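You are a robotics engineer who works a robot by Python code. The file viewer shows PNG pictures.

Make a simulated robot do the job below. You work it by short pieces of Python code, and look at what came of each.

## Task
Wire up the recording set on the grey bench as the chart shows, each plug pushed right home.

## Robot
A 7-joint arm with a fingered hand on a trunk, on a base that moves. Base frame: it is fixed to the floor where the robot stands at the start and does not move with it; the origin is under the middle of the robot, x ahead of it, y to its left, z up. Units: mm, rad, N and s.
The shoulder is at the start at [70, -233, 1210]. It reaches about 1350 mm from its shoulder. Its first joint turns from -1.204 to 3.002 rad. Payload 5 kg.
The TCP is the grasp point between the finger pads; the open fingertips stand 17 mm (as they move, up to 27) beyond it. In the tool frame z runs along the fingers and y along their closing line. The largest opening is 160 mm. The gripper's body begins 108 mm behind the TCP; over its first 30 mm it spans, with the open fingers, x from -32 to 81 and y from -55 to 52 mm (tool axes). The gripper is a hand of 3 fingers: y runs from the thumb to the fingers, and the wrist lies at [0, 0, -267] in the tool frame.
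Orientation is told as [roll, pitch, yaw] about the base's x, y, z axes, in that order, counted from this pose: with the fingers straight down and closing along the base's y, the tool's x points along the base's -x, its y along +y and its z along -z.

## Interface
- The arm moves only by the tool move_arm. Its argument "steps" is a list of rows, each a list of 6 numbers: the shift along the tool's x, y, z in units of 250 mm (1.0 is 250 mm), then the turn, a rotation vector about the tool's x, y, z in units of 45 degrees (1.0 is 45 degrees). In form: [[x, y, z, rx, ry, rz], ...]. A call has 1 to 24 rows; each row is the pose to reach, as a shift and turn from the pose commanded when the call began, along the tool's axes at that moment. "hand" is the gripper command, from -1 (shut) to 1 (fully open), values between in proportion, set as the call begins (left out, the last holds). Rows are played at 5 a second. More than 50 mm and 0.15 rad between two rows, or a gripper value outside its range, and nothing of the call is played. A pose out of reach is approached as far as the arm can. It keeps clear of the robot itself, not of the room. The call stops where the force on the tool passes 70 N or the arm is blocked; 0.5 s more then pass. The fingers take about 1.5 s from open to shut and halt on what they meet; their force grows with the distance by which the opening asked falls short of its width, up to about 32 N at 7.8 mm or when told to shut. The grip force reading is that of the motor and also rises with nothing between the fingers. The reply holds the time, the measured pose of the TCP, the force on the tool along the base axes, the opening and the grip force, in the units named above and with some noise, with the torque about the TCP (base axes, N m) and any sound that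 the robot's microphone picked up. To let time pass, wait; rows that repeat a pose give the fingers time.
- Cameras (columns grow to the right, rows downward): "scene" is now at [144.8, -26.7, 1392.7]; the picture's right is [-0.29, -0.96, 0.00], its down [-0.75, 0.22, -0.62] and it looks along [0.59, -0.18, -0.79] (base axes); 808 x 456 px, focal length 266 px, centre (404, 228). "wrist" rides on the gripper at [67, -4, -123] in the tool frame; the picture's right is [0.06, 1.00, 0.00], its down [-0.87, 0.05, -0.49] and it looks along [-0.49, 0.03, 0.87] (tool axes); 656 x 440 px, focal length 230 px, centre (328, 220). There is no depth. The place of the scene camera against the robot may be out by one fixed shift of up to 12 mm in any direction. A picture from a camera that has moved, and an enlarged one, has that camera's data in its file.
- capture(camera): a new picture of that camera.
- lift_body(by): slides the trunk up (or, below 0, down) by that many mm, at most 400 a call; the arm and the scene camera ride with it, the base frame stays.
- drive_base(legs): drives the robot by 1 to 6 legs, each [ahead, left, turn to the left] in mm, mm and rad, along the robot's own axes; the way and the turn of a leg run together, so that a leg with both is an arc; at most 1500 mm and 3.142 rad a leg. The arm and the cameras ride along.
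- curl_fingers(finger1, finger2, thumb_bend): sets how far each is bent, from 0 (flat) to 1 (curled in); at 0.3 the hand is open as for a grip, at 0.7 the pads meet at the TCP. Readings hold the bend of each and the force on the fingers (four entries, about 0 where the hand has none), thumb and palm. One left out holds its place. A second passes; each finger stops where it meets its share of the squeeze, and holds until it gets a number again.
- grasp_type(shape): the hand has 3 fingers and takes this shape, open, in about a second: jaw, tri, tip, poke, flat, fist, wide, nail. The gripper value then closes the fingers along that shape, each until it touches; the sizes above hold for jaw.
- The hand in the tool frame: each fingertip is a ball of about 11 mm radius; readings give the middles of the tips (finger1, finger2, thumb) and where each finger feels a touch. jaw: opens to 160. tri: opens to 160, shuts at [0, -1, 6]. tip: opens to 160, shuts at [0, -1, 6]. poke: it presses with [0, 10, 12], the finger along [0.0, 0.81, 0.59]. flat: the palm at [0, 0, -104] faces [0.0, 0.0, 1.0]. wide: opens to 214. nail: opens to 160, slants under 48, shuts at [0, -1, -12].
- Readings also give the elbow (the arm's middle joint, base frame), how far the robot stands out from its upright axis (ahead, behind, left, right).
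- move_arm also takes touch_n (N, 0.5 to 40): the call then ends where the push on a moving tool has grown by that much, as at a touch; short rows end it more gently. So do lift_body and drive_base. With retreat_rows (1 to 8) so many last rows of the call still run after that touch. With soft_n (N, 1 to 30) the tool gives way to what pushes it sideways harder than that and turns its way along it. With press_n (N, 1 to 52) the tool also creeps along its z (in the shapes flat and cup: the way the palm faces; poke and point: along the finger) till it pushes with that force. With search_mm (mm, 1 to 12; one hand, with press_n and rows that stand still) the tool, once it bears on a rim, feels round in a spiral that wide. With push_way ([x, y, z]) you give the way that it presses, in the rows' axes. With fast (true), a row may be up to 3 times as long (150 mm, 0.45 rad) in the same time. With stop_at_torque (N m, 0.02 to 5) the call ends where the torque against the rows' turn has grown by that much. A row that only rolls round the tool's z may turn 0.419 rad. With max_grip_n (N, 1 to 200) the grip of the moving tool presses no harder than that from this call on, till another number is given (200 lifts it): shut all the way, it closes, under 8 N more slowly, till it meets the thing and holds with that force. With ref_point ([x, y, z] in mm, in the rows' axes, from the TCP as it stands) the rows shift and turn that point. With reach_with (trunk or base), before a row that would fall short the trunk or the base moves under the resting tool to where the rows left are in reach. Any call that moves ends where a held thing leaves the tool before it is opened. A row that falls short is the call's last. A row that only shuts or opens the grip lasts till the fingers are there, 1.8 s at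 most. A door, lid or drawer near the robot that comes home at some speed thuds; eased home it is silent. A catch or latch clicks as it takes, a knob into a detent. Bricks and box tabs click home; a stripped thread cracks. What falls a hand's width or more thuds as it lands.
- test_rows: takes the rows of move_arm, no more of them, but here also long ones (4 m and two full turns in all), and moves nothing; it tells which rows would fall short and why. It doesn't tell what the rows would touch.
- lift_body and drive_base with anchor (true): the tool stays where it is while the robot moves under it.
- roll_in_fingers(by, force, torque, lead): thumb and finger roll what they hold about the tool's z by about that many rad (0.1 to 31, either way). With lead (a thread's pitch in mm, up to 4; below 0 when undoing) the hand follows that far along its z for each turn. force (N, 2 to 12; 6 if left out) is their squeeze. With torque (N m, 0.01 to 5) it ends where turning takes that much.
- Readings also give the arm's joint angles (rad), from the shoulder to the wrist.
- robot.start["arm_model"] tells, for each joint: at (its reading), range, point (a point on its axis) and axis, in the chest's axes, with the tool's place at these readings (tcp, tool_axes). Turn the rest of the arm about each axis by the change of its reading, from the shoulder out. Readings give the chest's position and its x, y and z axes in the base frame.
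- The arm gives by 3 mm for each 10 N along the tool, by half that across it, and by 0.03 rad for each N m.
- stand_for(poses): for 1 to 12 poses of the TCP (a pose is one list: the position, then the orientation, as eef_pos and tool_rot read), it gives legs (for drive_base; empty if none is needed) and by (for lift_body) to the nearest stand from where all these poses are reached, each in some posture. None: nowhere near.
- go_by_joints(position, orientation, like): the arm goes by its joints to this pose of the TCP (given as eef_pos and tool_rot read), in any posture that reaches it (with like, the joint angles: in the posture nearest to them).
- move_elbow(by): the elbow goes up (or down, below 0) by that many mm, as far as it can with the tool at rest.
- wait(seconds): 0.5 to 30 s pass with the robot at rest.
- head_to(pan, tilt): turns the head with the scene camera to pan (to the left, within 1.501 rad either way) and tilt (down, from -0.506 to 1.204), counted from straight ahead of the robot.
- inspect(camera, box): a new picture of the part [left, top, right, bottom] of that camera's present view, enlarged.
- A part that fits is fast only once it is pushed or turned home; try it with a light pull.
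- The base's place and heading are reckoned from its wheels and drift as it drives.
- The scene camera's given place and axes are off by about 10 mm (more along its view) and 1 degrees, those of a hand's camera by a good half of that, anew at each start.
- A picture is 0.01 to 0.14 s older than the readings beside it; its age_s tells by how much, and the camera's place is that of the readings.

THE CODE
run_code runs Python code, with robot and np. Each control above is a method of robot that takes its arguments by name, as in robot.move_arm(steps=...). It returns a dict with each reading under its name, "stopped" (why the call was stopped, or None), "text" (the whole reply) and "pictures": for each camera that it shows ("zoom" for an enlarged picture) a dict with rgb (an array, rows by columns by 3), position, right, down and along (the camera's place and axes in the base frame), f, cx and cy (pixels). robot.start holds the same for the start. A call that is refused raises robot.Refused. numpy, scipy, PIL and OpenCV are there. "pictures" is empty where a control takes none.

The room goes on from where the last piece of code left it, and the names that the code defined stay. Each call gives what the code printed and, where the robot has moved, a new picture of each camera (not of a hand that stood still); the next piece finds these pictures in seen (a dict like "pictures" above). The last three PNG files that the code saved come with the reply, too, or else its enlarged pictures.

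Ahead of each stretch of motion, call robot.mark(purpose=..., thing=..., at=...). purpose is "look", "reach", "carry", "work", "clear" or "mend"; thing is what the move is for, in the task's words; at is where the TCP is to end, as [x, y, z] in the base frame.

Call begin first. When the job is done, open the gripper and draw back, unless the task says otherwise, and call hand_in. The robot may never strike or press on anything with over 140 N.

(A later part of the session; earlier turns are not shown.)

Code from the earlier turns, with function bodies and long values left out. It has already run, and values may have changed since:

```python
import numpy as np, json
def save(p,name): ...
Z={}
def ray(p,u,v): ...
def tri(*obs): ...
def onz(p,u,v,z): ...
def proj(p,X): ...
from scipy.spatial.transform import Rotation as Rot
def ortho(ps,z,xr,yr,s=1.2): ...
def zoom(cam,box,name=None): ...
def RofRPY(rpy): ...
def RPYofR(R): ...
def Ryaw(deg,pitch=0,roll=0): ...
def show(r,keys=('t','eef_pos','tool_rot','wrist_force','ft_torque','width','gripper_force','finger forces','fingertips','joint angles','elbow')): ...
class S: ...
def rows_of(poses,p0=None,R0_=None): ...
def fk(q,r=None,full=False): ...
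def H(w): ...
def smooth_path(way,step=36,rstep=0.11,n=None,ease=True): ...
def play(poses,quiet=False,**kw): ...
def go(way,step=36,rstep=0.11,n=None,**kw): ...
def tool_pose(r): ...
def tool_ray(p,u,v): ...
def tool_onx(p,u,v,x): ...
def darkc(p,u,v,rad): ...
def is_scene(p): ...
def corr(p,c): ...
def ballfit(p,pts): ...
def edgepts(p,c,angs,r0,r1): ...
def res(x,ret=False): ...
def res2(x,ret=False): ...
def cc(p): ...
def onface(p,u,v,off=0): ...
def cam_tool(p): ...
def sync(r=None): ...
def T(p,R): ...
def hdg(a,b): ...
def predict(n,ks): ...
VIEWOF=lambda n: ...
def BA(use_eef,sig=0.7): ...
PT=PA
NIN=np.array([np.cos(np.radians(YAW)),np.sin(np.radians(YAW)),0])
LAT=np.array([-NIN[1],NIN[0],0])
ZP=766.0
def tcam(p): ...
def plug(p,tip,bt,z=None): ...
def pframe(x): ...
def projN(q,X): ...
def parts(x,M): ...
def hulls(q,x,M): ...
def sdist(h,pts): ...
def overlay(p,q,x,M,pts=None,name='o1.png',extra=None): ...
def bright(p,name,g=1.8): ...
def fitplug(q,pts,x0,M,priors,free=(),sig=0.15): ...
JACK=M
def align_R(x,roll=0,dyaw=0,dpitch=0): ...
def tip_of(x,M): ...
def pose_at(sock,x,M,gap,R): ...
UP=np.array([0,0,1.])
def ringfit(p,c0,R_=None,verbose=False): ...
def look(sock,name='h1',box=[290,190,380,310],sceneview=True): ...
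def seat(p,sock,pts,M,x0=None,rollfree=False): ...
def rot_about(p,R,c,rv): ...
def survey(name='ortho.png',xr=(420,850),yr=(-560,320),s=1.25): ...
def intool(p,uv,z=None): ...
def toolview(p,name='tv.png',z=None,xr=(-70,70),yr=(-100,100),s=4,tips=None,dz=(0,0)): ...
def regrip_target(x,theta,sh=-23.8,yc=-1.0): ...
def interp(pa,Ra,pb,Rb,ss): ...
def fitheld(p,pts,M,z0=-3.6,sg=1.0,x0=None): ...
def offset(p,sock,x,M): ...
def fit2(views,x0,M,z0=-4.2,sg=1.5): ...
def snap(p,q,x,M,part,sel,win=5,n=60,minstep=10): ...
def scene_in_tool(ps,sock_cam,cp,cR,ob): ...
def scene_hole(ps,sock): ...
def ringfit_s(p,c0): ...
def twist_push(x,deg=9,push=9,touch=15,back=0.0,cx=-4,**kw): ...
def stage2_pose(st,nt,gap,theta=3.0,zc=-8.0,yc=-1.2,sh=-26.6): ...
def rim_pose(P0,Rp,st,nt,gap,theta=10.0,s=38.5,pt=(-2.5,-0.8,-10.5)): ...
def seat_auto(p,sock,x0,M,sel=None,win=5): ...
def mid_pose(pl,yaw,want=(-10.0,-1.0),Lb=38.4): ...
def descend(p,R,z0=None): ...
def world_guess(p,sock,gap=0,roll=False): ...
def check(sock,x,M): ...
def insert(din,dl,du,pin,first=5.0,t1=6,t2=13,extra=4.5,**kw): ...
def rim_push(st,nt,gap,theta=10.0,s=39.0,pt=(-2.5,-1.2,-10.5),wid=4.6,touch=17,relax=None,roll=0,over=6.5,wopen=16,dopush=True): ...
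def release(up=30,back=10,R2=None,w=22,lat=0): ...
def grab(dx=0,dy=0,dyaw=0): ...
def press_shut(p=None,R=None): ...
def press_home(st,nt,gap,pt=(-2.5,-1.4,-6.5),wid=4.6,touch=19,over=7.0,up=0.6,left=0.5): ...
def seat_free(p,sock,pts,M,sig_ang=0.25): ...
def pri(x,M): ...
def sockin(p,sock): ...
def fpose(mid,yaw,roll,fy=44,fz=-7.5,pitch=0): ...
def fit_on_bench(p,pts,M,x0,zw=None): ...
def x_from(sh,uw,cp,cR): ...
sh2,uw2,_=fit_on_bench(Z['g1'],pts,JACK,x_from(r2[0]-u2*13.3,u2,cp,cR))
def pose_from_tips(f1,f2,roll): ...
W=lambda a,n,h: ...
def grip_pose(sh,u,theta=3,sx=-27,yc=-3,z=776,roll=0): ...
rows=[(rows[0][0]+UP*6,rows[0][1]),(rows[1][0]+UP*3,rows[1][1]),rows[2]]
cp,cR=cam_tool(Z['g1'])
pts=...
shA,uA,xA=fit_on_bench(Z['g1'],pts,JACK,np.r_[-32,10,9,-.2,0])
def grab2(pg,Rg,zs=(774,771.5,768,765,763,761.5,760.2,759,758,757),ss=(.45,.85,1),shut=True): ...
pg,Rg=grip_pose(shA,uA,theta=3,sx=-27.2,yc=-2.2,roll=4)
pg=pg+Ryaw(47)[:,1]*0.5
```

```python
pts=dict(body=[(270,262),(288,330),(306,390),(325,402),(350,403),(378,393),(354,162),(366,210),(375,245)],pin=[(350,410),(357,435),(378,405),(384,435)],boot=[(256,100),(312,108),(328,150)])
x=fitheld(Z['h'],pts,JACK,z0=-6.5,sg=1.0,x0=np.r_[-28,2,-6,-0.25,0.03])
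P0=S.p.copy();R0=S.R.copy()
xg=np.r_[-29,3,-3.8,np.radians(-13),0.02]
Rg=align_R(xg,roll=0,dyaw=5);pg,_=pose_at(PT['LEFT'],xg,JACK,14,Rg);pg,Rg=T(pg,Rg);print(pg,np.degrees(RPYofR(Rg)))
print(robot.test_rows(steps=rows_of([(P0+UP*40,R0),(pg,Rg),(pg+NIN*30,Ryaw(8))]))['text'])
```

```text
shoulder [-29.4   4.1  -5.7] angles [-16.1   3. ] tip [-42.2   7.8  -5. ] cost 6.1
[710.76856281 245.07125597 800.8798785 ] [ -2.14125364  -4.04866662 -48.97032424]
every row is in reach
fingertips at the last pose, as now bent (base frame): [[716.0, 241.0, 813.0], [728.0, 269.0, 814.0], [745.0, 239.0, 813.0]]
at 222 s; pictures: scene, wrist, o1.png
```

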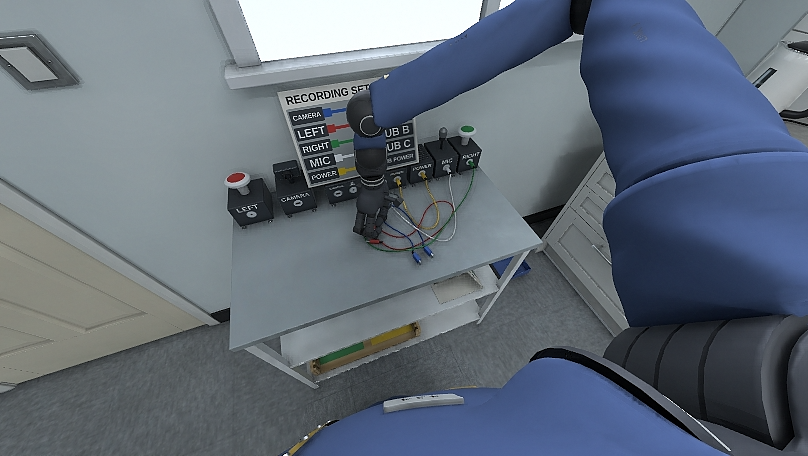

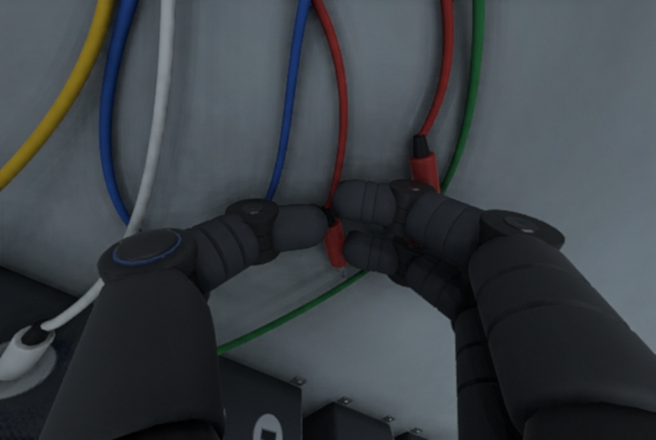

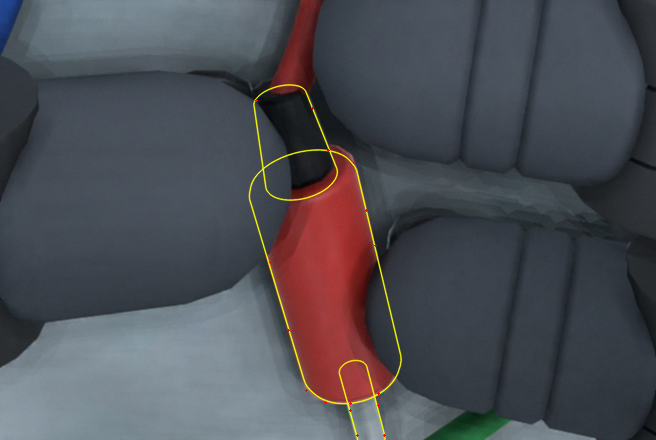

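```python
print(np.degrees(Rot.from_matrix(S.dR).as_rotvec()),S.dp,NIN,LAT,UP)
Rg=align_R(xg,roll=0,dyaw=5);print(np.degrees(RPYofR(Rg)),pose_at(PT['LEFT'],xg,JACK,14,Rg)[0])
```

```text
[-0.05518405  0.56403158 -0.51483565] [-0.86953488  0.1408034   1.26548616] [0.99809633 0.06167432 0.        ] [-0.06167432  0.99809633  0.        ] [0. 0. 1.]
[ -1.67967738  -4.3792314  -48.48940179] [711.6380977  244.93045257 799.61439234]
at 222 s; pictures: none, as the robot has not moved
```

```python
R0=np.diag([-1.,1,-1])
S.R=RofRPY(S.last['tool_rot']);print(sync(),S.dp,np.degrees(Rot.from_matrix(S.dR).as_rotvec()))
Pa=S.p.copy();Ra=S.R.copy()
Rg=align_R(xg,roll=0,dyaw=5);pg,_=pose_at(PT['LEFT'],xg,JACK,14,Rg);pg,Rg=T(pg,Rg);print(pg,np.degrees(RPYofR(Rg)))
assert abs(np.degrees(RPYofR(Rg))[2]+4.5)<3
robot.mark(purpose='carry',thing=S.thing,at=[float(v) for v in pg])
rows=[(Pa+UP*4,Ra),(Pa+UP*11,Ra),(Pa+UP*19+np.array([1,2,0]),Ra)]
sp,sR=S.p,S.R;S.p,S.R=rows[-1]
way=[(np.array([652,-60,800.]),Ryaw(44)),(np.array([685,110,806.]),Ryaw(24)),(pg,Rg)]
rows+=smooth_path(way,step=24,n=19);S.p,S.R=sp,sR
print(len(rows),[np.round(w[0]).tolist() for w in rows])
r=play(rows,hand=-1,max_grip_n=14)
print(sync())
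zoom('wrist',[305,190,365,275],'h');bright(Z['h'],'h.png',1.5);look('LEFT',sceneview=False);survey(xr=(440,800),yr=(-400,280),s=1.4)
```

```text
(array([640.3, -97.4, 758.7]), array([ 4.32,  0.29, 45.7 ])) [0.38613774 0.3889595  0.67133501] [-0.22105856  0.17946923 -0.03896653]
[712.02423543 245.31941207 800.28572735] [ 0.02335648 -0.95490427 -4.50131845]
22 [[641.0, -97.0, 763.0], [641.0, -97.0, 770.0], [642.0, -95.0, 778.0], [644.0, -86.0, 785.0], [649.0, -70.0, 797.0], [654.0, -52.0, 801.0], [658.0, -34.0, 802.0], [662.0, -15.0, 803.0], [666.0, 4.0, 804.0], [669.0, 24.0, 805.0], [673.0, 45.0, 805.0], [677.0, 65.0, 806.0], [680.0, 85.0, 806.0], [684.0, 105.0, 806.0], [688.0, 124.0, 806.0], [692.0, 144.0, 806.0], [696.0, 163.0, 805.0], [699.0, 183.0, 804.0], [703.0, 202.0, 803.0], [707.0, 222.0, 802.0], [710.0, 238.0, 801.0], [712.0, 245.0, 800.0]]
stopped: stopped in row 15: the held thing left the tool; the commanded pose is now the measured one
t=225.8; eef_pos=[679.6, 93.9, 806.1]; tool_rot=[0.005, 0.001, 0.445]; wrist_force=[0.0, 0.7, -1.1]; ft_torque=[-0.01, 0.02, 0.02]; width=0.0; gripper_force=12.7; finger forces=[0.0, 0.0, 0.1, 0.0, 0.1, 0.0]; fingertips=[[15.3, 2.1, -13.0], [-15.6, 4.4, -13.9], [-0.6, -9.3, -15.1]]; joint angles=[1.812, 0.176, -1.979, 1.806, -1.162, 0.147, 1.166]; elbow=[618.7, -297.3, 1331.6]
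cmd [679.6  93.9 806.1] [ 0.29  0.06 25.5 ] meas-cmd [0. 0. 0.] [0. 0. 0.]
EXTRA ["joints allow a turn about the tool's z of: [1.92, -4.363]", 'stopped in row 15: the held thing left the tool; the commanded pose is now the measured one']
(array([680.1,  95.5, 804.2]), array([ 0.24,  0.05, 25.6 ]))
at 226 s; pictures: scene, wrist, h.png, h1.png, ortho.png
```

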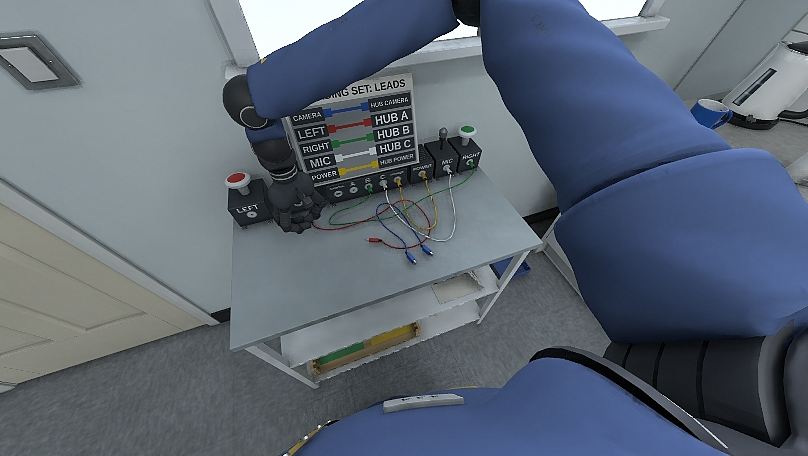

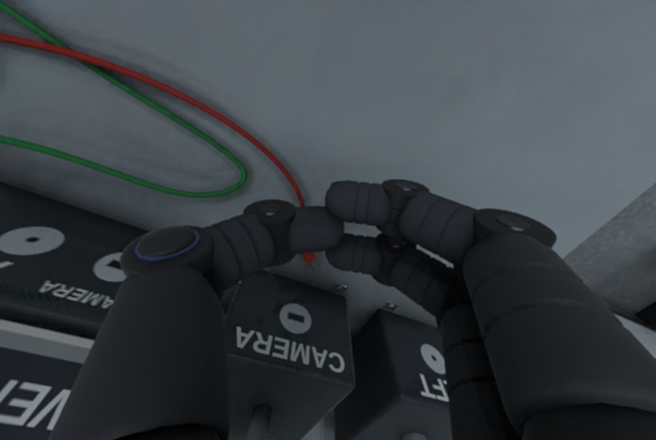

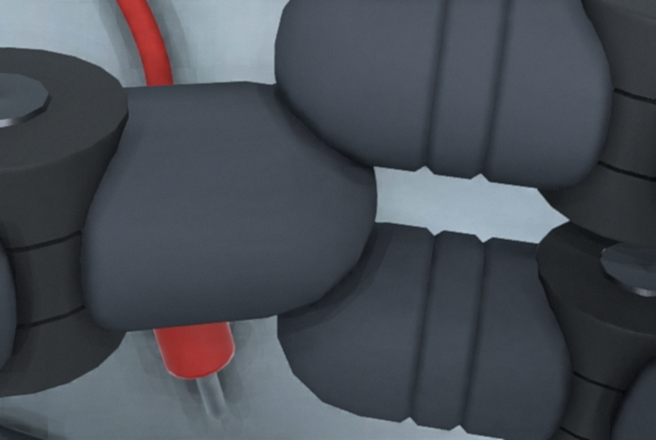

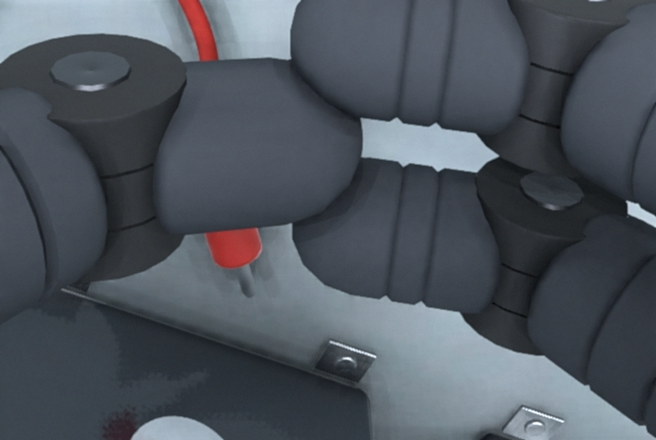

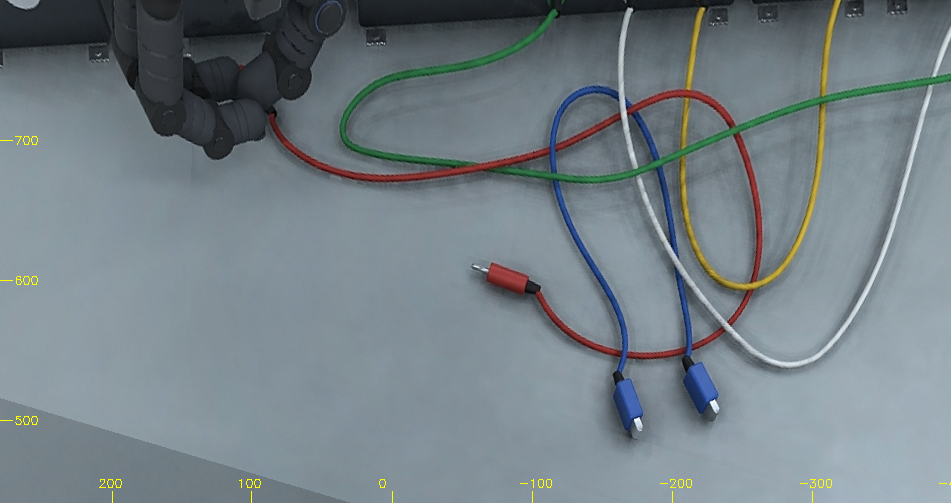

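```python
cp,cR=cam_tool(Z['h'])
a=onz(cc(Z['h']),217,418,ZP);print('tip',a)
sc=cc(robot.capture(camera='scene')['pictures']['scene'])
pts=dict(body=[(156,335),(166,370),(185,379),(210,376),(233,358),(231,328)],pin=[(198,385),(207,415),(216,380),(225,412)])
u_=np.array([np.cos(.65),np.sin(.65),0])
shA,uA,xA=fit_on_bench(Z['h'],pts,JACK,x_from(a-13.3*u_,u_,cp,cR))
print('boot end',(shA-38.4*uA).round(1))
zoom('scene',[285,185,345,240],'g1s');bright(Z['g1s'],'g1s.png',1.3)
zoom('scene',[355,160,485,200],'sv');bright(Z['sv'],'sv.png',1.3)
print('cord',[onz(cc(S.w),*p,762.2).round() for p in [(302,200),(290,175),(265,148),(245,178),(230,190)]])
print('box corner',onz(cc(S.w),345,291,761).round(),onz(cc(S.w),262,271,761).round())
```

```text
tip [755.4 117.3 766. ]
shoulder [745.  108.9 766. ] hdg 38.9 cost 2.3 tool [-64.4 -16.1  38.1] [-13.3   0.1]
boot end [715.1  84.8 766.1]
cord [array([700.,  79., 762.]), array([687.,  63., 762.]), array([677.,  41., 762.]), array([704.,  36., 762.]), array([718.,  29., 762.])]
box corner [768. 158. 761.] [782.  78. 761.]
at 226 s; pictures: o1.png, g1s.png, sv.png
```

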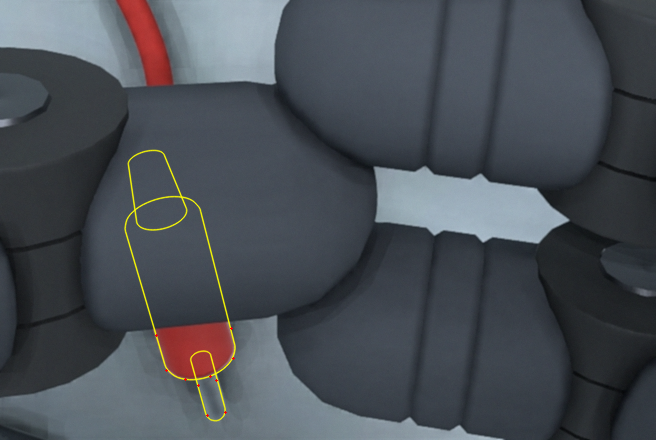

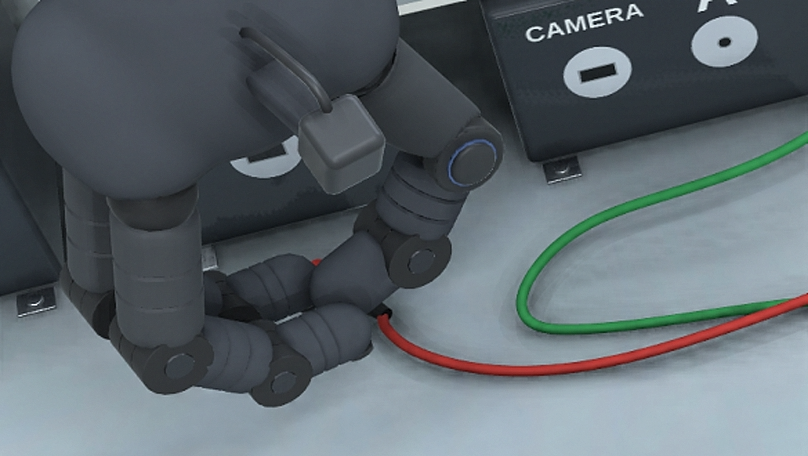

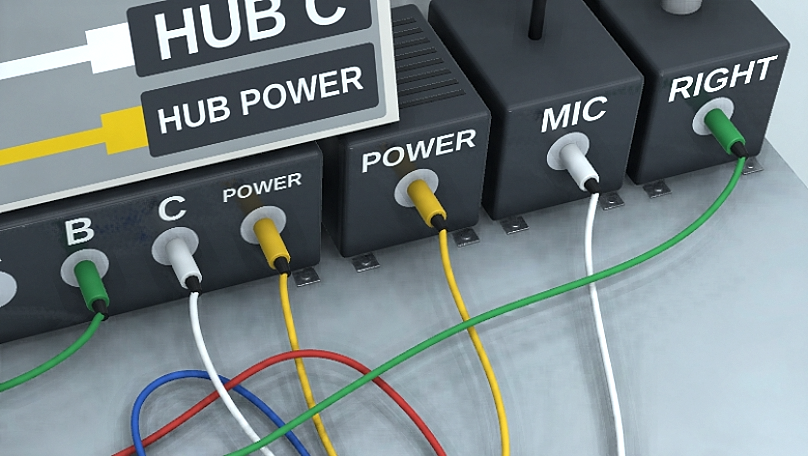

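```python
q=cc(Z['g1s'])
print('hub corner bottom',onz(q,530,162,760.5).round(1),'hub front bottom',onz(q,800,100,760.5).round(1))
def onface(q,u,v,p0):
    o,d=ray(q,u,v);t=((p0-o)@NIN)/(d@NIN);return o+d*t
print('hub left edge on face',[onface(q,*p,PT['hubCAM']).round(1) for p in [(527,158),(505,80),(485,12)]])
print('cam box right edge',[onface(q,*p,PT['CAM']).round(1) for p in [(378,198),(383,185)]])
print('boot from scene',onz(q,383,315,766).round(1))
pg,Rg=grip_pose(shA,uA,theta=2,sx=-26.5,yc=-1.5,z=760)
for c in [(0,-71,-57.7)]:
    k=pg+Rg@np.array(c);print('knuckle',k.round(1))
hc=onface(q,505,80,PT['hubCAM']);print('corner in tool',(Rg.T@(hc-pg)).round(1))
```

```text
hub corner bottom [786.8  23.6 760.5] hub front bottom [790.5 -86.6 760.5]
hub left edge on face [array([781.9,  23.8, 767.9]), array([781.9,  23.1, 810.8]), array([781.9,  22.9, 845.7])]
cam box right edge [array([778.6,  82.3, 766.1]), array([778.8,  78.8, 772.3])]
boot from scene [718.3  85.6 766. ]
knuckle [770.2  39.4 817.7]
corner in tool [  1.8 -91.  -50.8]
at 226 s; pictures: none, as the robot has not moved
```

```python
pg,Rg=T(*grip_pose(shA+np.array([1,0.3,0]),uA,theta=1,sx=-26.5,yc=-1.5,z=776))
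robot.mark(purpose='mend',thing=S.thing,at=[float(v) for v in np.r_[pg[:2],759]])
r=go([(pg,Rg)],step=20,hand=H(21),max_grip_n=200)
print(sync())
zoom('wrist',[295,170,375,280],'g1');bright(Z['g1'],'g1.png',1.5)
zoom('scene',[290,185,350,240],'g1s');bright(Z['g1s'],'g1s.png',1.3)
```

```text
stopped: None
t=227.1; eef_pos=[725.2, 92.9, 778.1]; tool_rot=[-0.004, 0.001, 0.701]; wrist_force=[-0.4, 0.8, -0.1]; ft_torque=[0.02, -0.03, 0.02]; width=18.9; gripper_force=0.0; finger forces=[0.0, 0.0, 0.0, 0.1, 0.1, 0.0]; fingertips=[[15.0, 21.4, -11.6], [-14.3, 21.2, -12.3], [-0.1, -22.6, -12.7]]; joint angles=[1.794, 0.147, -2.039, 1.693, -1.119, 0.162, 0.831]; elbow=[619.7, -283.6, 1318.5]
cmd [724.1  92.  777.9] [ 5.000e-02 -1.000e-02  3.981e+01] meas-cmd [1.1 0.9 0.2] [-0.25 -0.13  0.35]
EXTRA ["joints allow a turn about the tool's z of: [2.269, -4.014]"]
(array([725.2,  93.5, 776.9]), array([-0.17, -0.07, 40.2 ]))
at 227 s; pictures: scene, wrist, g1.png, g1s.png
```

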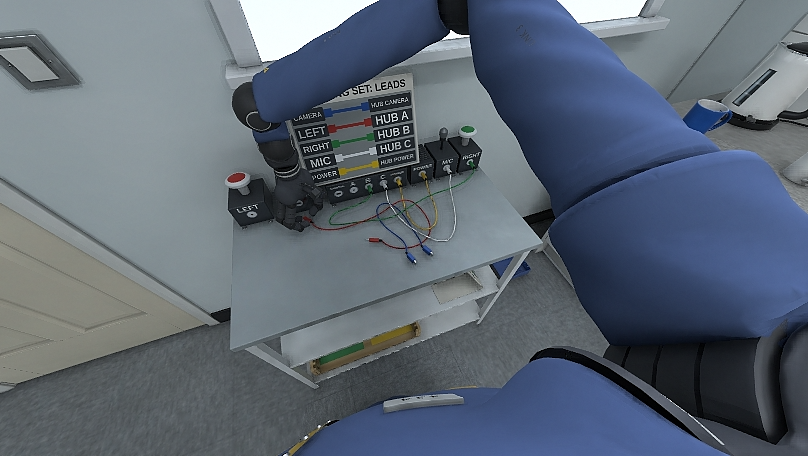

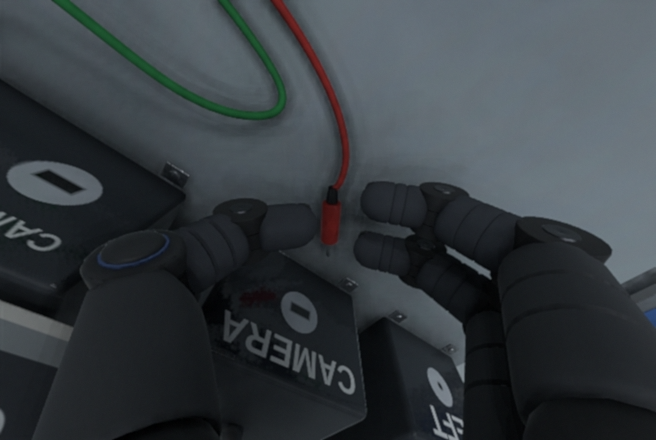

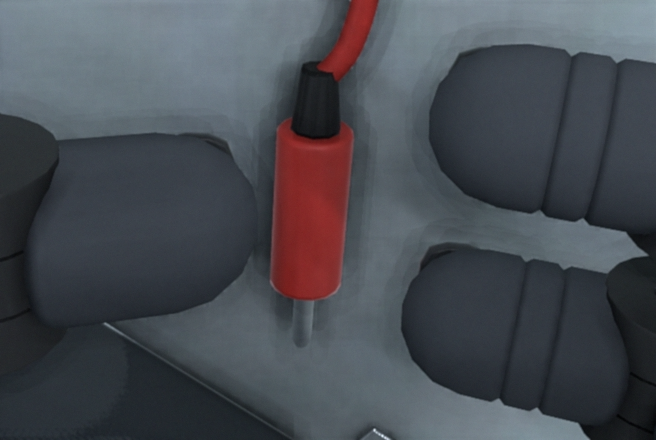

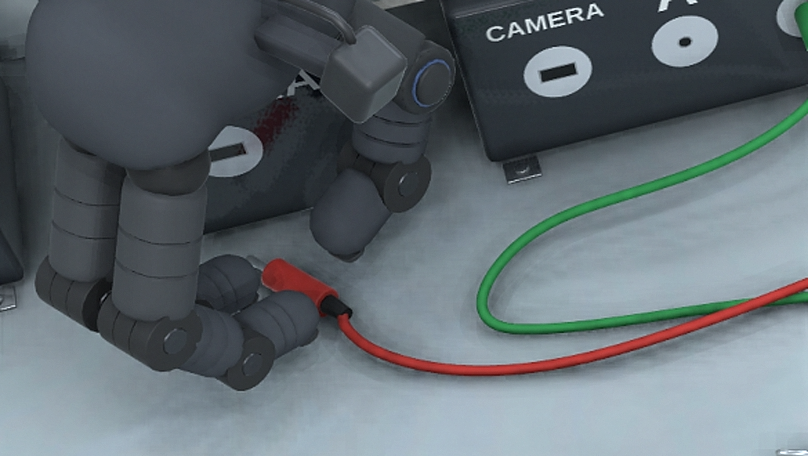

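```python
pts=dict(body=[(276,135),(273,210),(271,282),(285,297),(305,301),(328,296),(340,283),(347,210),(353,135)],pin=[(294,310),(293,340),(313,310),(311,340),(302,349)],boot=[(300,72),(295,105),(339,100),(340,125),(313,62)])
shA,uA,xA=fit_on_bench(Z['g1'],pts,JACK,np.r_[-22,-1,11,0,0])
pg,Rg=grip_pose(shA,uA,theta=5,sx=-26.0,yc=-2.0);print(pg,np.degrees(RPYofR(Rg)),'corner',(Rg.T@(hc-pg)).round(1))
if abs((Rg.T@(hc-pg))[1])>88:
    r=grab2(pg,Rg,zs=(774.5,771.5,768,765,763,761.5,760.2,759,758,757),ss=(.5,.9,1))
zoom('wrist',[305,190,365,275],'h');bright(Z['h'],'h.png',1.5)
```

```text
shoulder [746.5 108.3 765.9] hdg 40.5 cost 3.2 tool [-25.8  -2.5  11. ] [-0.3 -0.5]
[726.04367795  92.00560662 776.        ] [ 0.         0.        45.5081437] corner [ 10.  -88.1 -34.8]
stopped: None
t=229.4; eef_pos=[726.6, 90.7, 759.2]; tool_rot=[0.002, 0.002, 0.797]; wrist_force=[0.0, 0.5, -0.3]; ft_torque=[0.01, 0.0, 0.04]; width=18.9; gripper_force=0.2; finger forces=[0.2, 0.3, 0.0, 0.0, 0.1, 0.0]; fingertips=[[15.0, 21.4, -11.6], [-14.3, 21.2, -12.3], [-0.1, -22.6, -12.7]]; joint angles=[1.777, 0.143, -2.058, 1.681, -1.096, 0.15, 0.728]; elbow=[620.5, -279.7, 1307.1]
cmd [724.9  90.5 758. ] [ 0.22  0.05 45.12] meas-cmd [1.7 0.2 1.2] [-0.12 -0.03  0.54]
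EXTRA ['touch: [-, [-14.3, 20.8, -0.9], -]', "joints allow a turn about the tool's z of: [2.269, -4.014]"]
stopped: None
t=231.3; eef_pos=[726.5, 91.1, 759.1]; tool_rot=[0.002, 0.002, 0.797]; wrist_force=[0.2, 1.7, 1.7]; ft_torque=[-0.01, -0.03, 0.01]; width=4.8; gripper_force=5.1; finger forces=[1.0, 2.9, 0.1, 0.0, 5.2, 0.1]; fingertips=[[15.4, 6.7, -12.3], [-14.7, 14.0, -11.8], [0.8, -16.5, -12.8]]; joint angles=[1.775, 0.143, -2.058, 1.679, -1.096, 0.15, 0.728]; elbow=[622.9, -281.7, 1307.1]
cmd [726.5  91.1 759.1] [ 0.11  0.11 45.66] meas-cmd [0. 0. 0.] [0. 0. 0.]
EXTRA ['mean force: [-0.41, 0.79, 3.04]', 'touch: [[14.3, 7.1, -0.6], [-16.9, 6.6, -8.0], [0.0, -9.0, -9.5]]', "joints allow a turn about the tool's z of: [2.269, -4.014]"]
at 231 s; pictures: scene, wrist, o1.png, h.png
```

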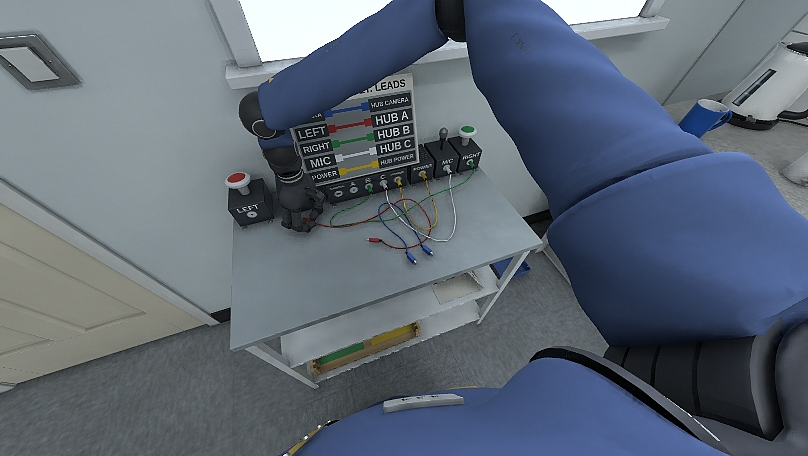

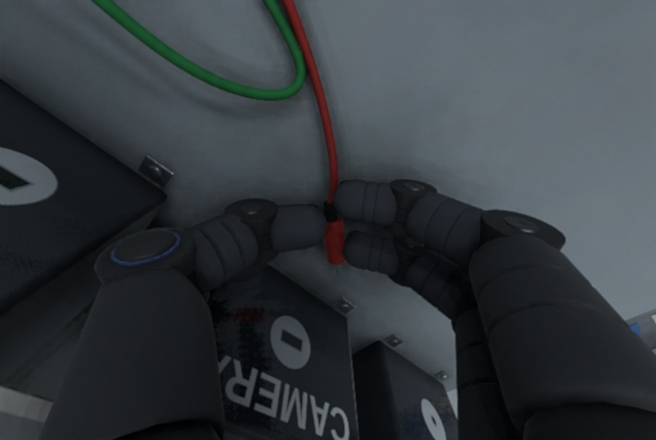

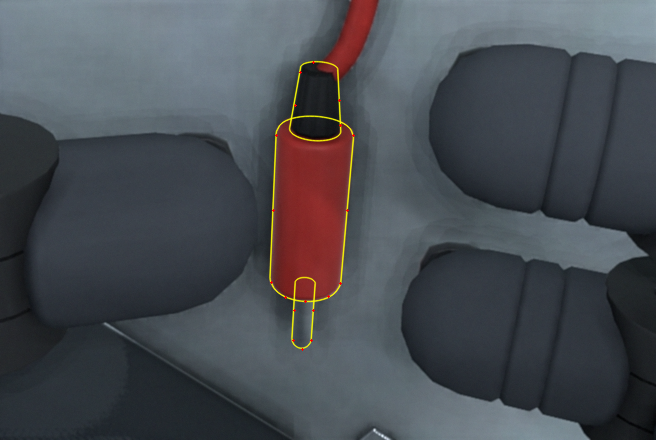

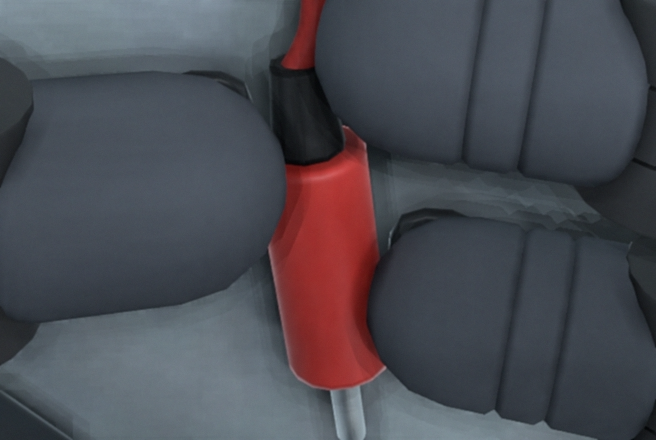

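```python
Pa=S.p.copy();Ra=S.R.copy();sync()
xg=np.r_[-26,1.5,-3.8,np.radians(-6),0.02]
Rg=align_R(xg,roll=0,dyaw=2);pg,_=pose_at(PT['LEFT'],xg,JACK,13,Rg);pg,Rg=T(pg,Rg);print(pg,np.degrees(RPYofR(Rg)))
robot.mark(purpose='carry',thing=S.thing,at=[float(v) for v in pg])
rows=[(Pa+UP*4,Ra),(Pa+UP*11+np.array([-1,0,0]),Ra),(Pa+UP*19+np.array([-5,1,0]),Ra)]
sp,sR=S.p,S.R;S.p,S.R=rows[-1]
way=[(np.array([706,115,795.]),Ryaw(33)),(np.array([704,185,801.]),Ryaw(13)),(pg,Rg)]
rows+=smooth_path(way,step=18,n=12);S.p,S.R=sp,sR
for w in rows: print(np.round(w[0]).tolist(),(w[0]+w[1]@np.array([-13,-85,-57])).round().tolist())
r=play(rows,hand=-1,max_grip_n=14)
print(sync())
zoom('wrist',[305,190,365,275],'h');bright(Z['h'],'h.png',1.5);look('LEFT',sceneview=False);survey(xr=(440,800),yr=(-400,280),s=1.4)
```

```text
[715.54917806 245.4232944  800.95951025] [-0.0976839  -0.9366547  -0.33399034]
[726.0, 91.0, 763.0] [797.0, 41.0, 820.0]
[726.0, 91.0, 770.0] [796.0, 41.0, 827.0]
[722.0, 92.0, 778.0] [792.0, 42.0, 835.0]
[717.0, 97.0, 783.0] [784.0, 43.0, 840.0]
[709.0, 106.0, 791.0] [771.0, 47.0, 848.0]
[706.0, 118.0, 796.0] [762.0, 53.0, 853.0]
[705.0, 132.0, 798.0] [756.0, 62.0, 855.0]
[704.0, 148.0, 799.0] [750.0, 75.0, 856.0]
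[704.0, 164.0, 800.0] [744.0, 88.0, 857.0]
[704.0, 181.0, 801.0] [737.0, 102.0, 858.0]
[705.0, 196.0, 801.0] [733.0, 115.0, 858.0]
[707.0, 212.0, 801.0] [730.0, 129.0, 858.0]
[710.0, 227.0, 801.0] [728.0, 143.0, 858.0]
[714.0, 239.0, 801.0] [727.0, 155.0, 858.0]
[716.0, 245.0, 801.0] [727.0, 160.0, 858.0]
stopped: None
t=234.8; eef_pos=[716.4, 245.5, 799.8]; tool_rot=[-0.003, -0.019, -0.011]; wrist_force=[0.0, 0.5, 0.0]; ft_torque=[-0.05, -0.04, 0.01]; width=2.5; gripper_force=14.3; finger forces=[1.8, 6.0, 0.1, 0.0, 11.8, 0.0]; fingertips=[[15.3, 7.7, -10.8], [-14.4, 12.9, -12.1], [-0.3, -15.3, -13.9]]; joint angles=[1.768, -0.089, -1.939, 1.489, -1.206, 0.204, 1.592]; elbow=[615.5, -149.5, 1302.3]
cmd [715.5 245.4 801. ] [-0.1  -0.94 -0.33] meas-cmd [ 0.9  0.1 -1.2] [-0.08 -0.15 -0.3 ]
EXTRA ['touch: [[11.8, 0.0, -7.9], [-17.5, 4.8, -5.7], [-0.3, -8.2, -9.3]]', "joints allow a turn about the tool's z of: [1.396, -3.84]"]
(array([715.7, 245.9, 799.9]), array([-0.21, -1.19, -0.51]))
at 235 s; pictures: scene, wrist, h.png, h1.png, ortho.png
```

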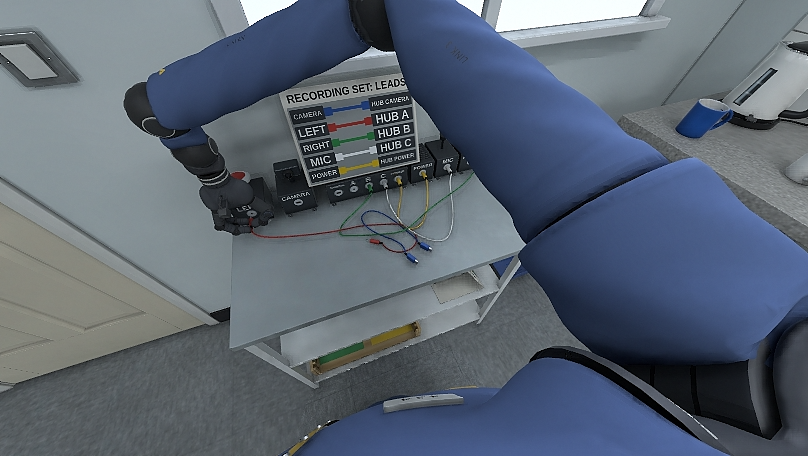

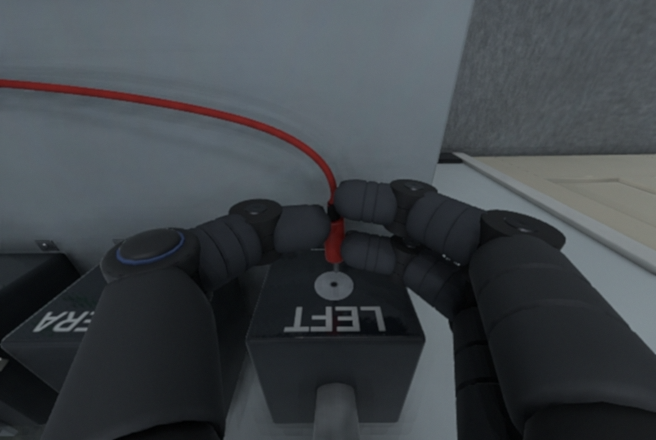

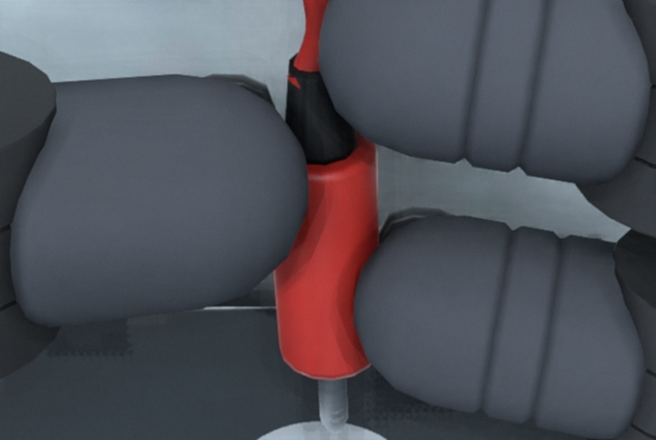

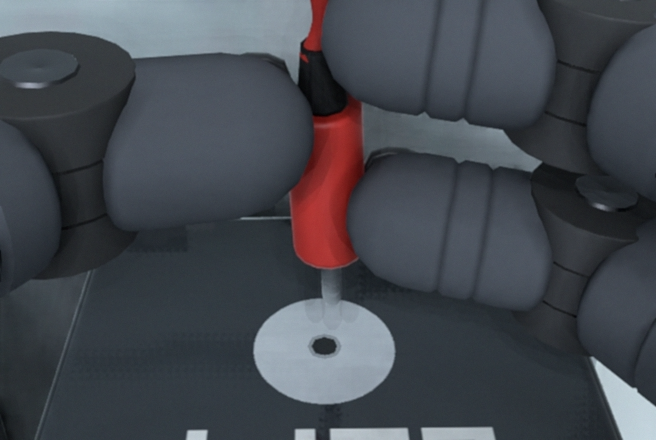

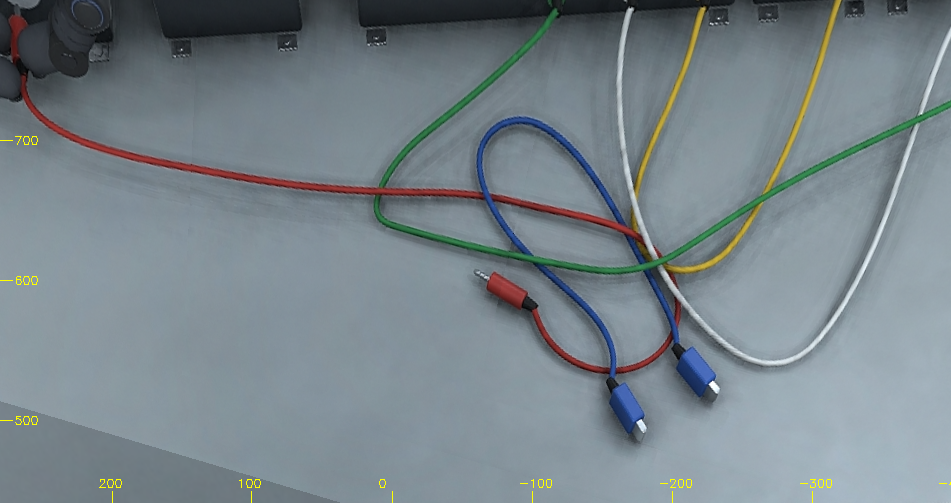

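```python
pts=dict(body=[(275,275),(277,315),(281,355),(297,373),(322,379),(350,377),(368,366),(376,150),(377,190),(378,232)],pin=[(319,388),(321,418),(348,388),(347,418),(334,433)],boot=[(289,65),(287,110),(343,112),(353,135)])
x=fitheld(Z['h'],pts,JACK,z0=-4.6,sg=1.0,x0=np.r_[-26,1,-4,-0.1,0.03])
sk,d=offset(Z['h1'],'LEFT',x,JACK)
Rg=align_R(x,roll=0,dyaw=2.0,dpitch=0);pg,_=pose_at(sk,x,JACK,3.0,Rg);pg,Rg=T(pg,Rg);print(pg,np.degrees(RPYofR(Rg)))
r=play(interp(S.p,S.R,pg,Rg,(.4,.8,1)))
sk2,d,qs=check('LEFT',x,JACK)
```

```text
shoulder [-27.7   1.3  -4. ] angles [-6.6  2.7] tip [-40.9   2.9  -3.4] cost 8.8
ring pts 86 inliers 86 rms 0.048
socket - tip: in, left, up [11.92 -1.51 -1.04] plug axis left, up (deg) [ 2.6 -1.6]
[724.67892141 244.87254935 798.82509079] [ 0.42455215 -2.47446619 -0.91599108]
stopped: None
t=235.8; eef_pos=[724.4, 246.1, 797.9]; tool_rot=[0.006, -0.039, -0.014]; wrist_force=[-0.6, 0.0, -0.4]; ft_torque=[-0.01, -0.02, 0.01]; width=2.5; gripper_force=14.4; finger forces=[1.8, 6.0, 0.0, 0.0, 11.8, 0.0]; fingertips=[[15.3, 7.7, -10.8], [-14.4, 12.9, -12.1], [-0.3, -15.3, -13.9]]; joint angles=[1.766, -0.084, -1.943, 1.487, -1.196, 0.178, 1.592]; elbow=[619.1, -148.8, 1305.5]
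cmd [724.7 244.9 798.8] [ 0.42 -2.47 -0.92] meas-cmd [-0.3  1.2 -0.9] [-0.08  0.24  0.11]
EXTRA ['touch: [[11.8, -1.1, -7.8], [-18.2, 4.4, -5.8], [-0.3, -6.1, -9.3]]', "joints allow a turn about the tool's z of: [1.396, -4.887]"]
ring pts 76 inliers 75 rms 0.047
socket - tip: in, left, up [ 2.81  0.07 -0.6 ] plug axis left, up (deg) [ 2.4 -0.2]
at 236 s; pictures: scene, wrist, h1s.png, o1.png, o2.png
```

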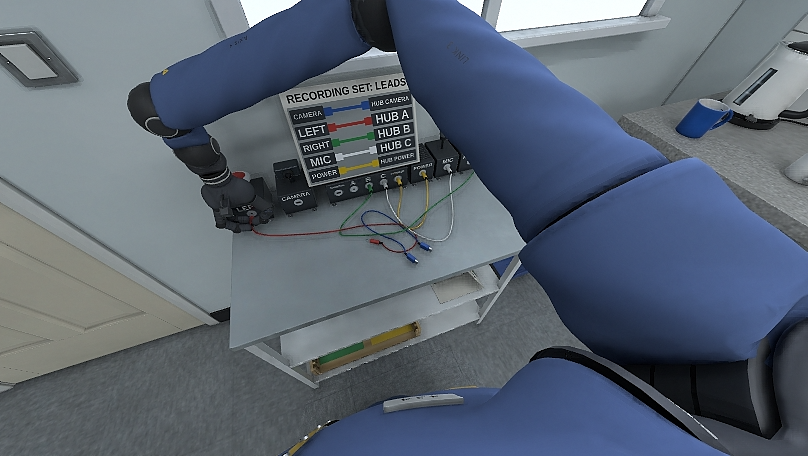

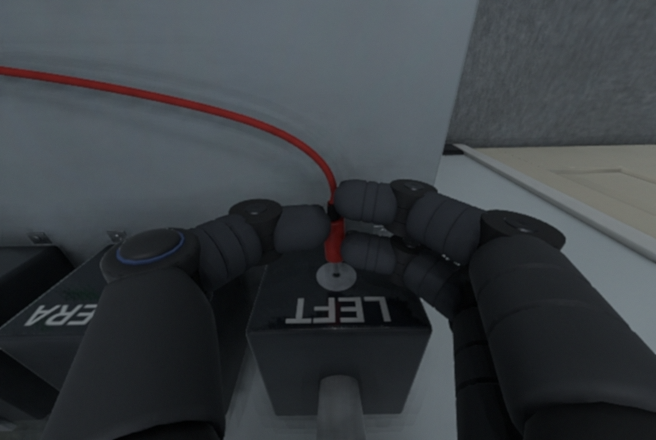

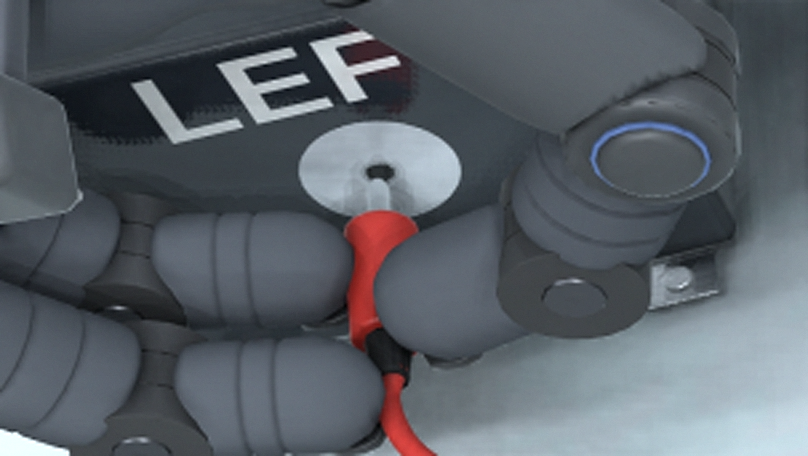

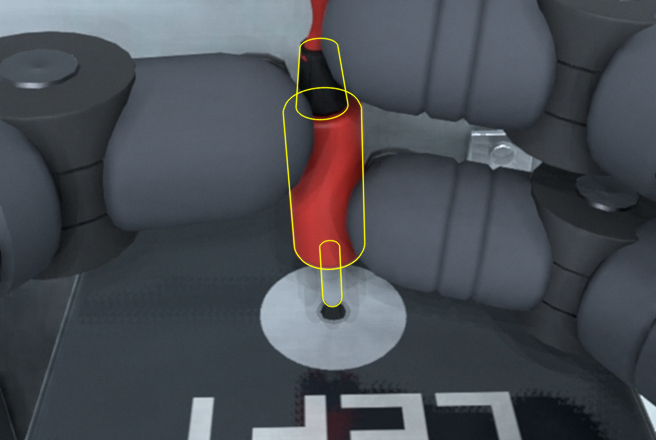

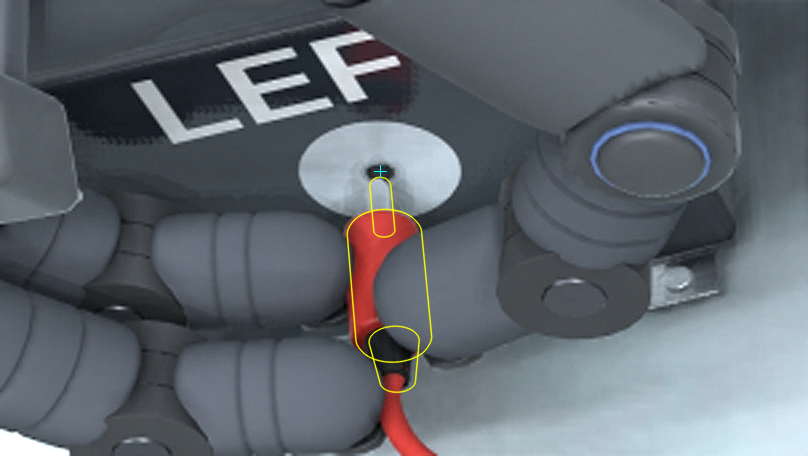

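```python
def hook(din,dl,du,swing,left,adv=4.2,gc=np.array([-10,-1.1,-4.0]),depth=3.8):
    P0=S.p+LAT*dl+UP*du;Rp=S.R.copy()
    robot.mark(purpose='work',thing=S.thing,at=[float(v) for v in P0+NIN*(din+13.3)])
    ss=np.linspace(1.2,din+depth,int(np.ceil((din+depth-1.2)/1.4))+1)
    r=play([(P0+NIN*s,Rp) for s in ss],touch_n=4)
    if r['stopped']: return r
    G0=S.p+Rp@gc;rows=[]
    for k in (.25,.5,.75,1.0):
        Rk=Rot.from_rotvec(UP*np.radians(swing*k)).as_matrix()@Rp
        rows.append((G0+NIN*adv*k+LAT*left*k-Rk@gc,Rk))
    return play(rows,touch_n=7)
r=hook(3.4,0.1,-1.3,5.0,2.0)
zoom('wrist',[305,190,365,275],'h');bright(Z['h'],'h.png',1.5);look('LEFT')
st,nt=sockin(Z['h1'],'LEFT');print(st,np.degrees([np.arctan2(-nt[1],-nt[0]),np.arcsin(nt[2])]))
```

```text
stopped: None
t=237.6; eef_pos=[731.4, 245.6, 796.0]; tool_rot=[0.006, -0.041, -0.022]; wrist_force=[-1.1, 1.9, 1.4]; ft_torque=[-0.01, -0.02, 0.04]; width=2.4; gripper_force=13.5; finger forces=[1.0, 7.8, 0.1, 0.1, 14.9, 0.0]; fingertips=[[15.3, 7.7, -10.8], [-14.9, 13.3, -10.7], [-0.3, -15.3, -13.9]]; joint angles=[1.766, -0.089, -1.955, 1.47, -1.185, 0.185, 1.587]; elbow=[620.1, -147.5, 1302.3]
cmd [731.9 245.4 797.5] [ 0.42 -2.47 -0.92] meas-cmd [-0.5  0.2 -1.5] [-0.08  0.13 -0.35]
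EXTRA ['touch: [[11.8, -1.3, -7.4], [-18.2, 5.1, -6.4], [0.2, -6.9, -8.6]]', "joints allow a turn about the tool's z of: [1.396, -4.887]"]
stopped: None
t=238.9; eef_pos=[736.4, 246.4, 796.3]; tool_rot=[0.004, -0.042, 0.062]; wrist_force=[-1.6, -2.2, 1.0]; ft_torque=[0.01, -0.04, -0.07]; width=1.7; gripper_force=14.2; finger forces=[0.9, 4.8, 0.0, 0.0, 14.7, 0.0]; fingertips=[[14.6, 8.1, -11.0], [-15.0, 12.1, -11.9], [-0.3, -15.3, -13.9]]; joint angles=[1.772, -0.093, -1.967, 1.461, -1.173, 0.197, 1.499]; elbow=[617.3, -146.7, 1306.9]
cmd [735.9 246.8 797.5] [ 0.42 -2.47  4.08] meas-cmd [ 0.5 -0.4 -1.2] [-0.2   0.05 -0.54]
EXTRA ['touch: [[12.1, -0.6, -6.8], [-17.9, 4.3, -4.8], [-0.5, -6.9, -6.8]]', "joints allow a turn about the tool's z of: [1.571, -4.887]"]
ring pts 58 inliers 58 rms 0.027
[-32.60622516  -0.47445097  -5.59541415] [0.08144263 2.38516652]
at 239 s; pictures: scene, wrist, h.png, h1.png, h1s.png
```

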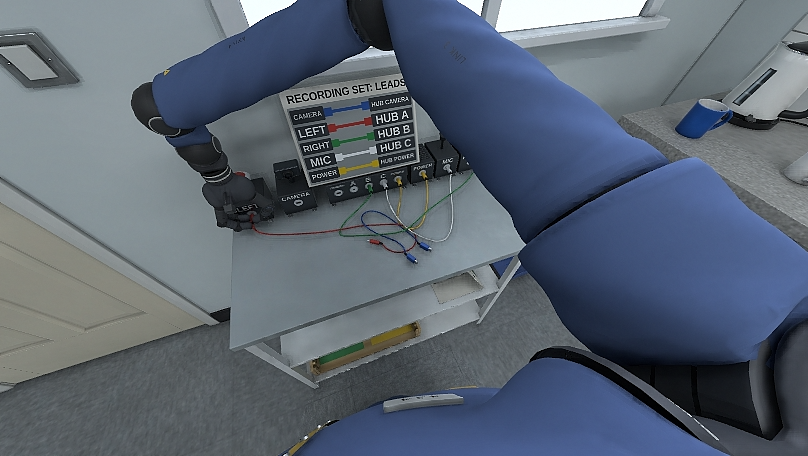

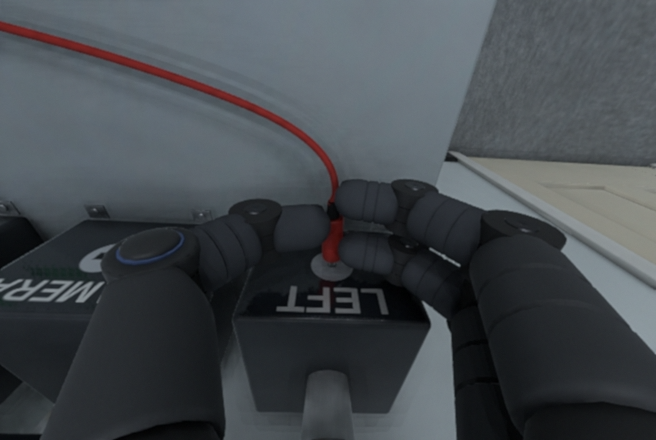

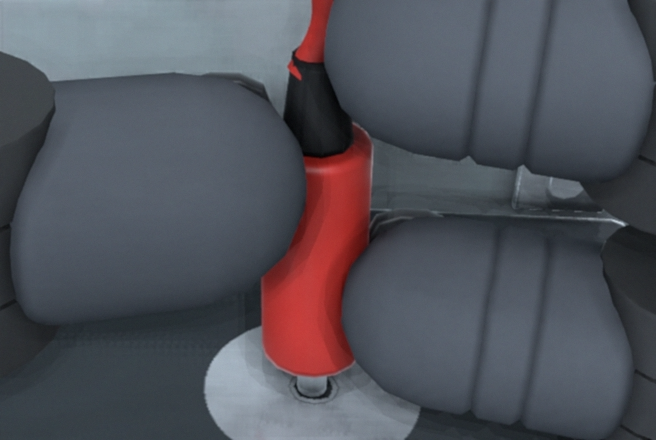

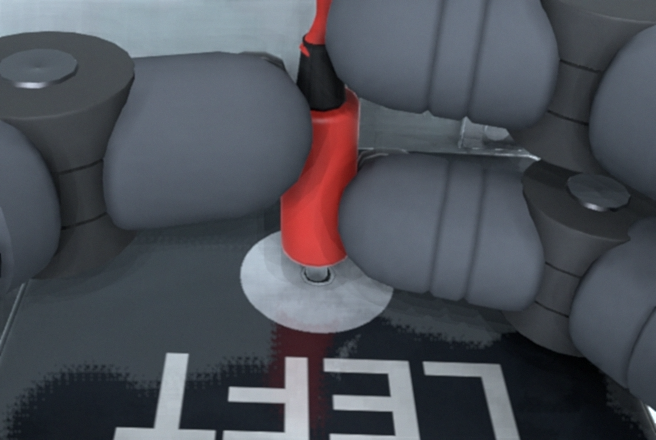

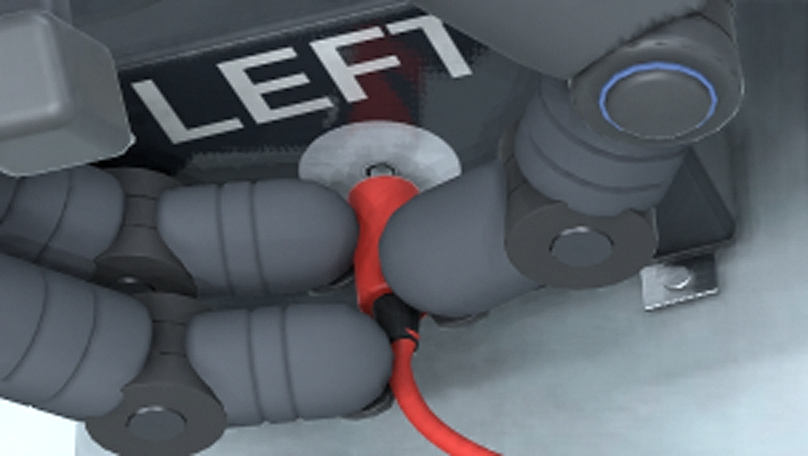

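```python
pts=dict(body=[(262,285),(262,320),(264,348),(283,368),(310,376),(338,372),(370,140),(371,185),(370,230)],pin=[(297,384),(327,384)],boot=[(291,60),(285,105),(341,108),(351,130)])
q=tcam(Z['h'])
def pri2(x,M):
    c,u,n,w=pframe(x);t=((st-c)@nt)/(u@nt);return list((c+u*t-st)/0.3)+[(x[4]-np.arcsin(nt[2]))/.1]
x1,_,c=fitplug(q,pts,np.r_[-26,0,-5,-.02,0.02],JACK,pri2);overlay(Z['h'],q,x1,JACK,pts)
print(x1[:3].round(1),np.degrees(x1[3:]).round(1),'gap',(st-x1[:3])@nt,c)
```

```text
[-25.6  -0.9  -5.9] [-3.1  3.8] gap 7.058627393697016 9.514358546828644
at 239 s; pictures: o1.png
```

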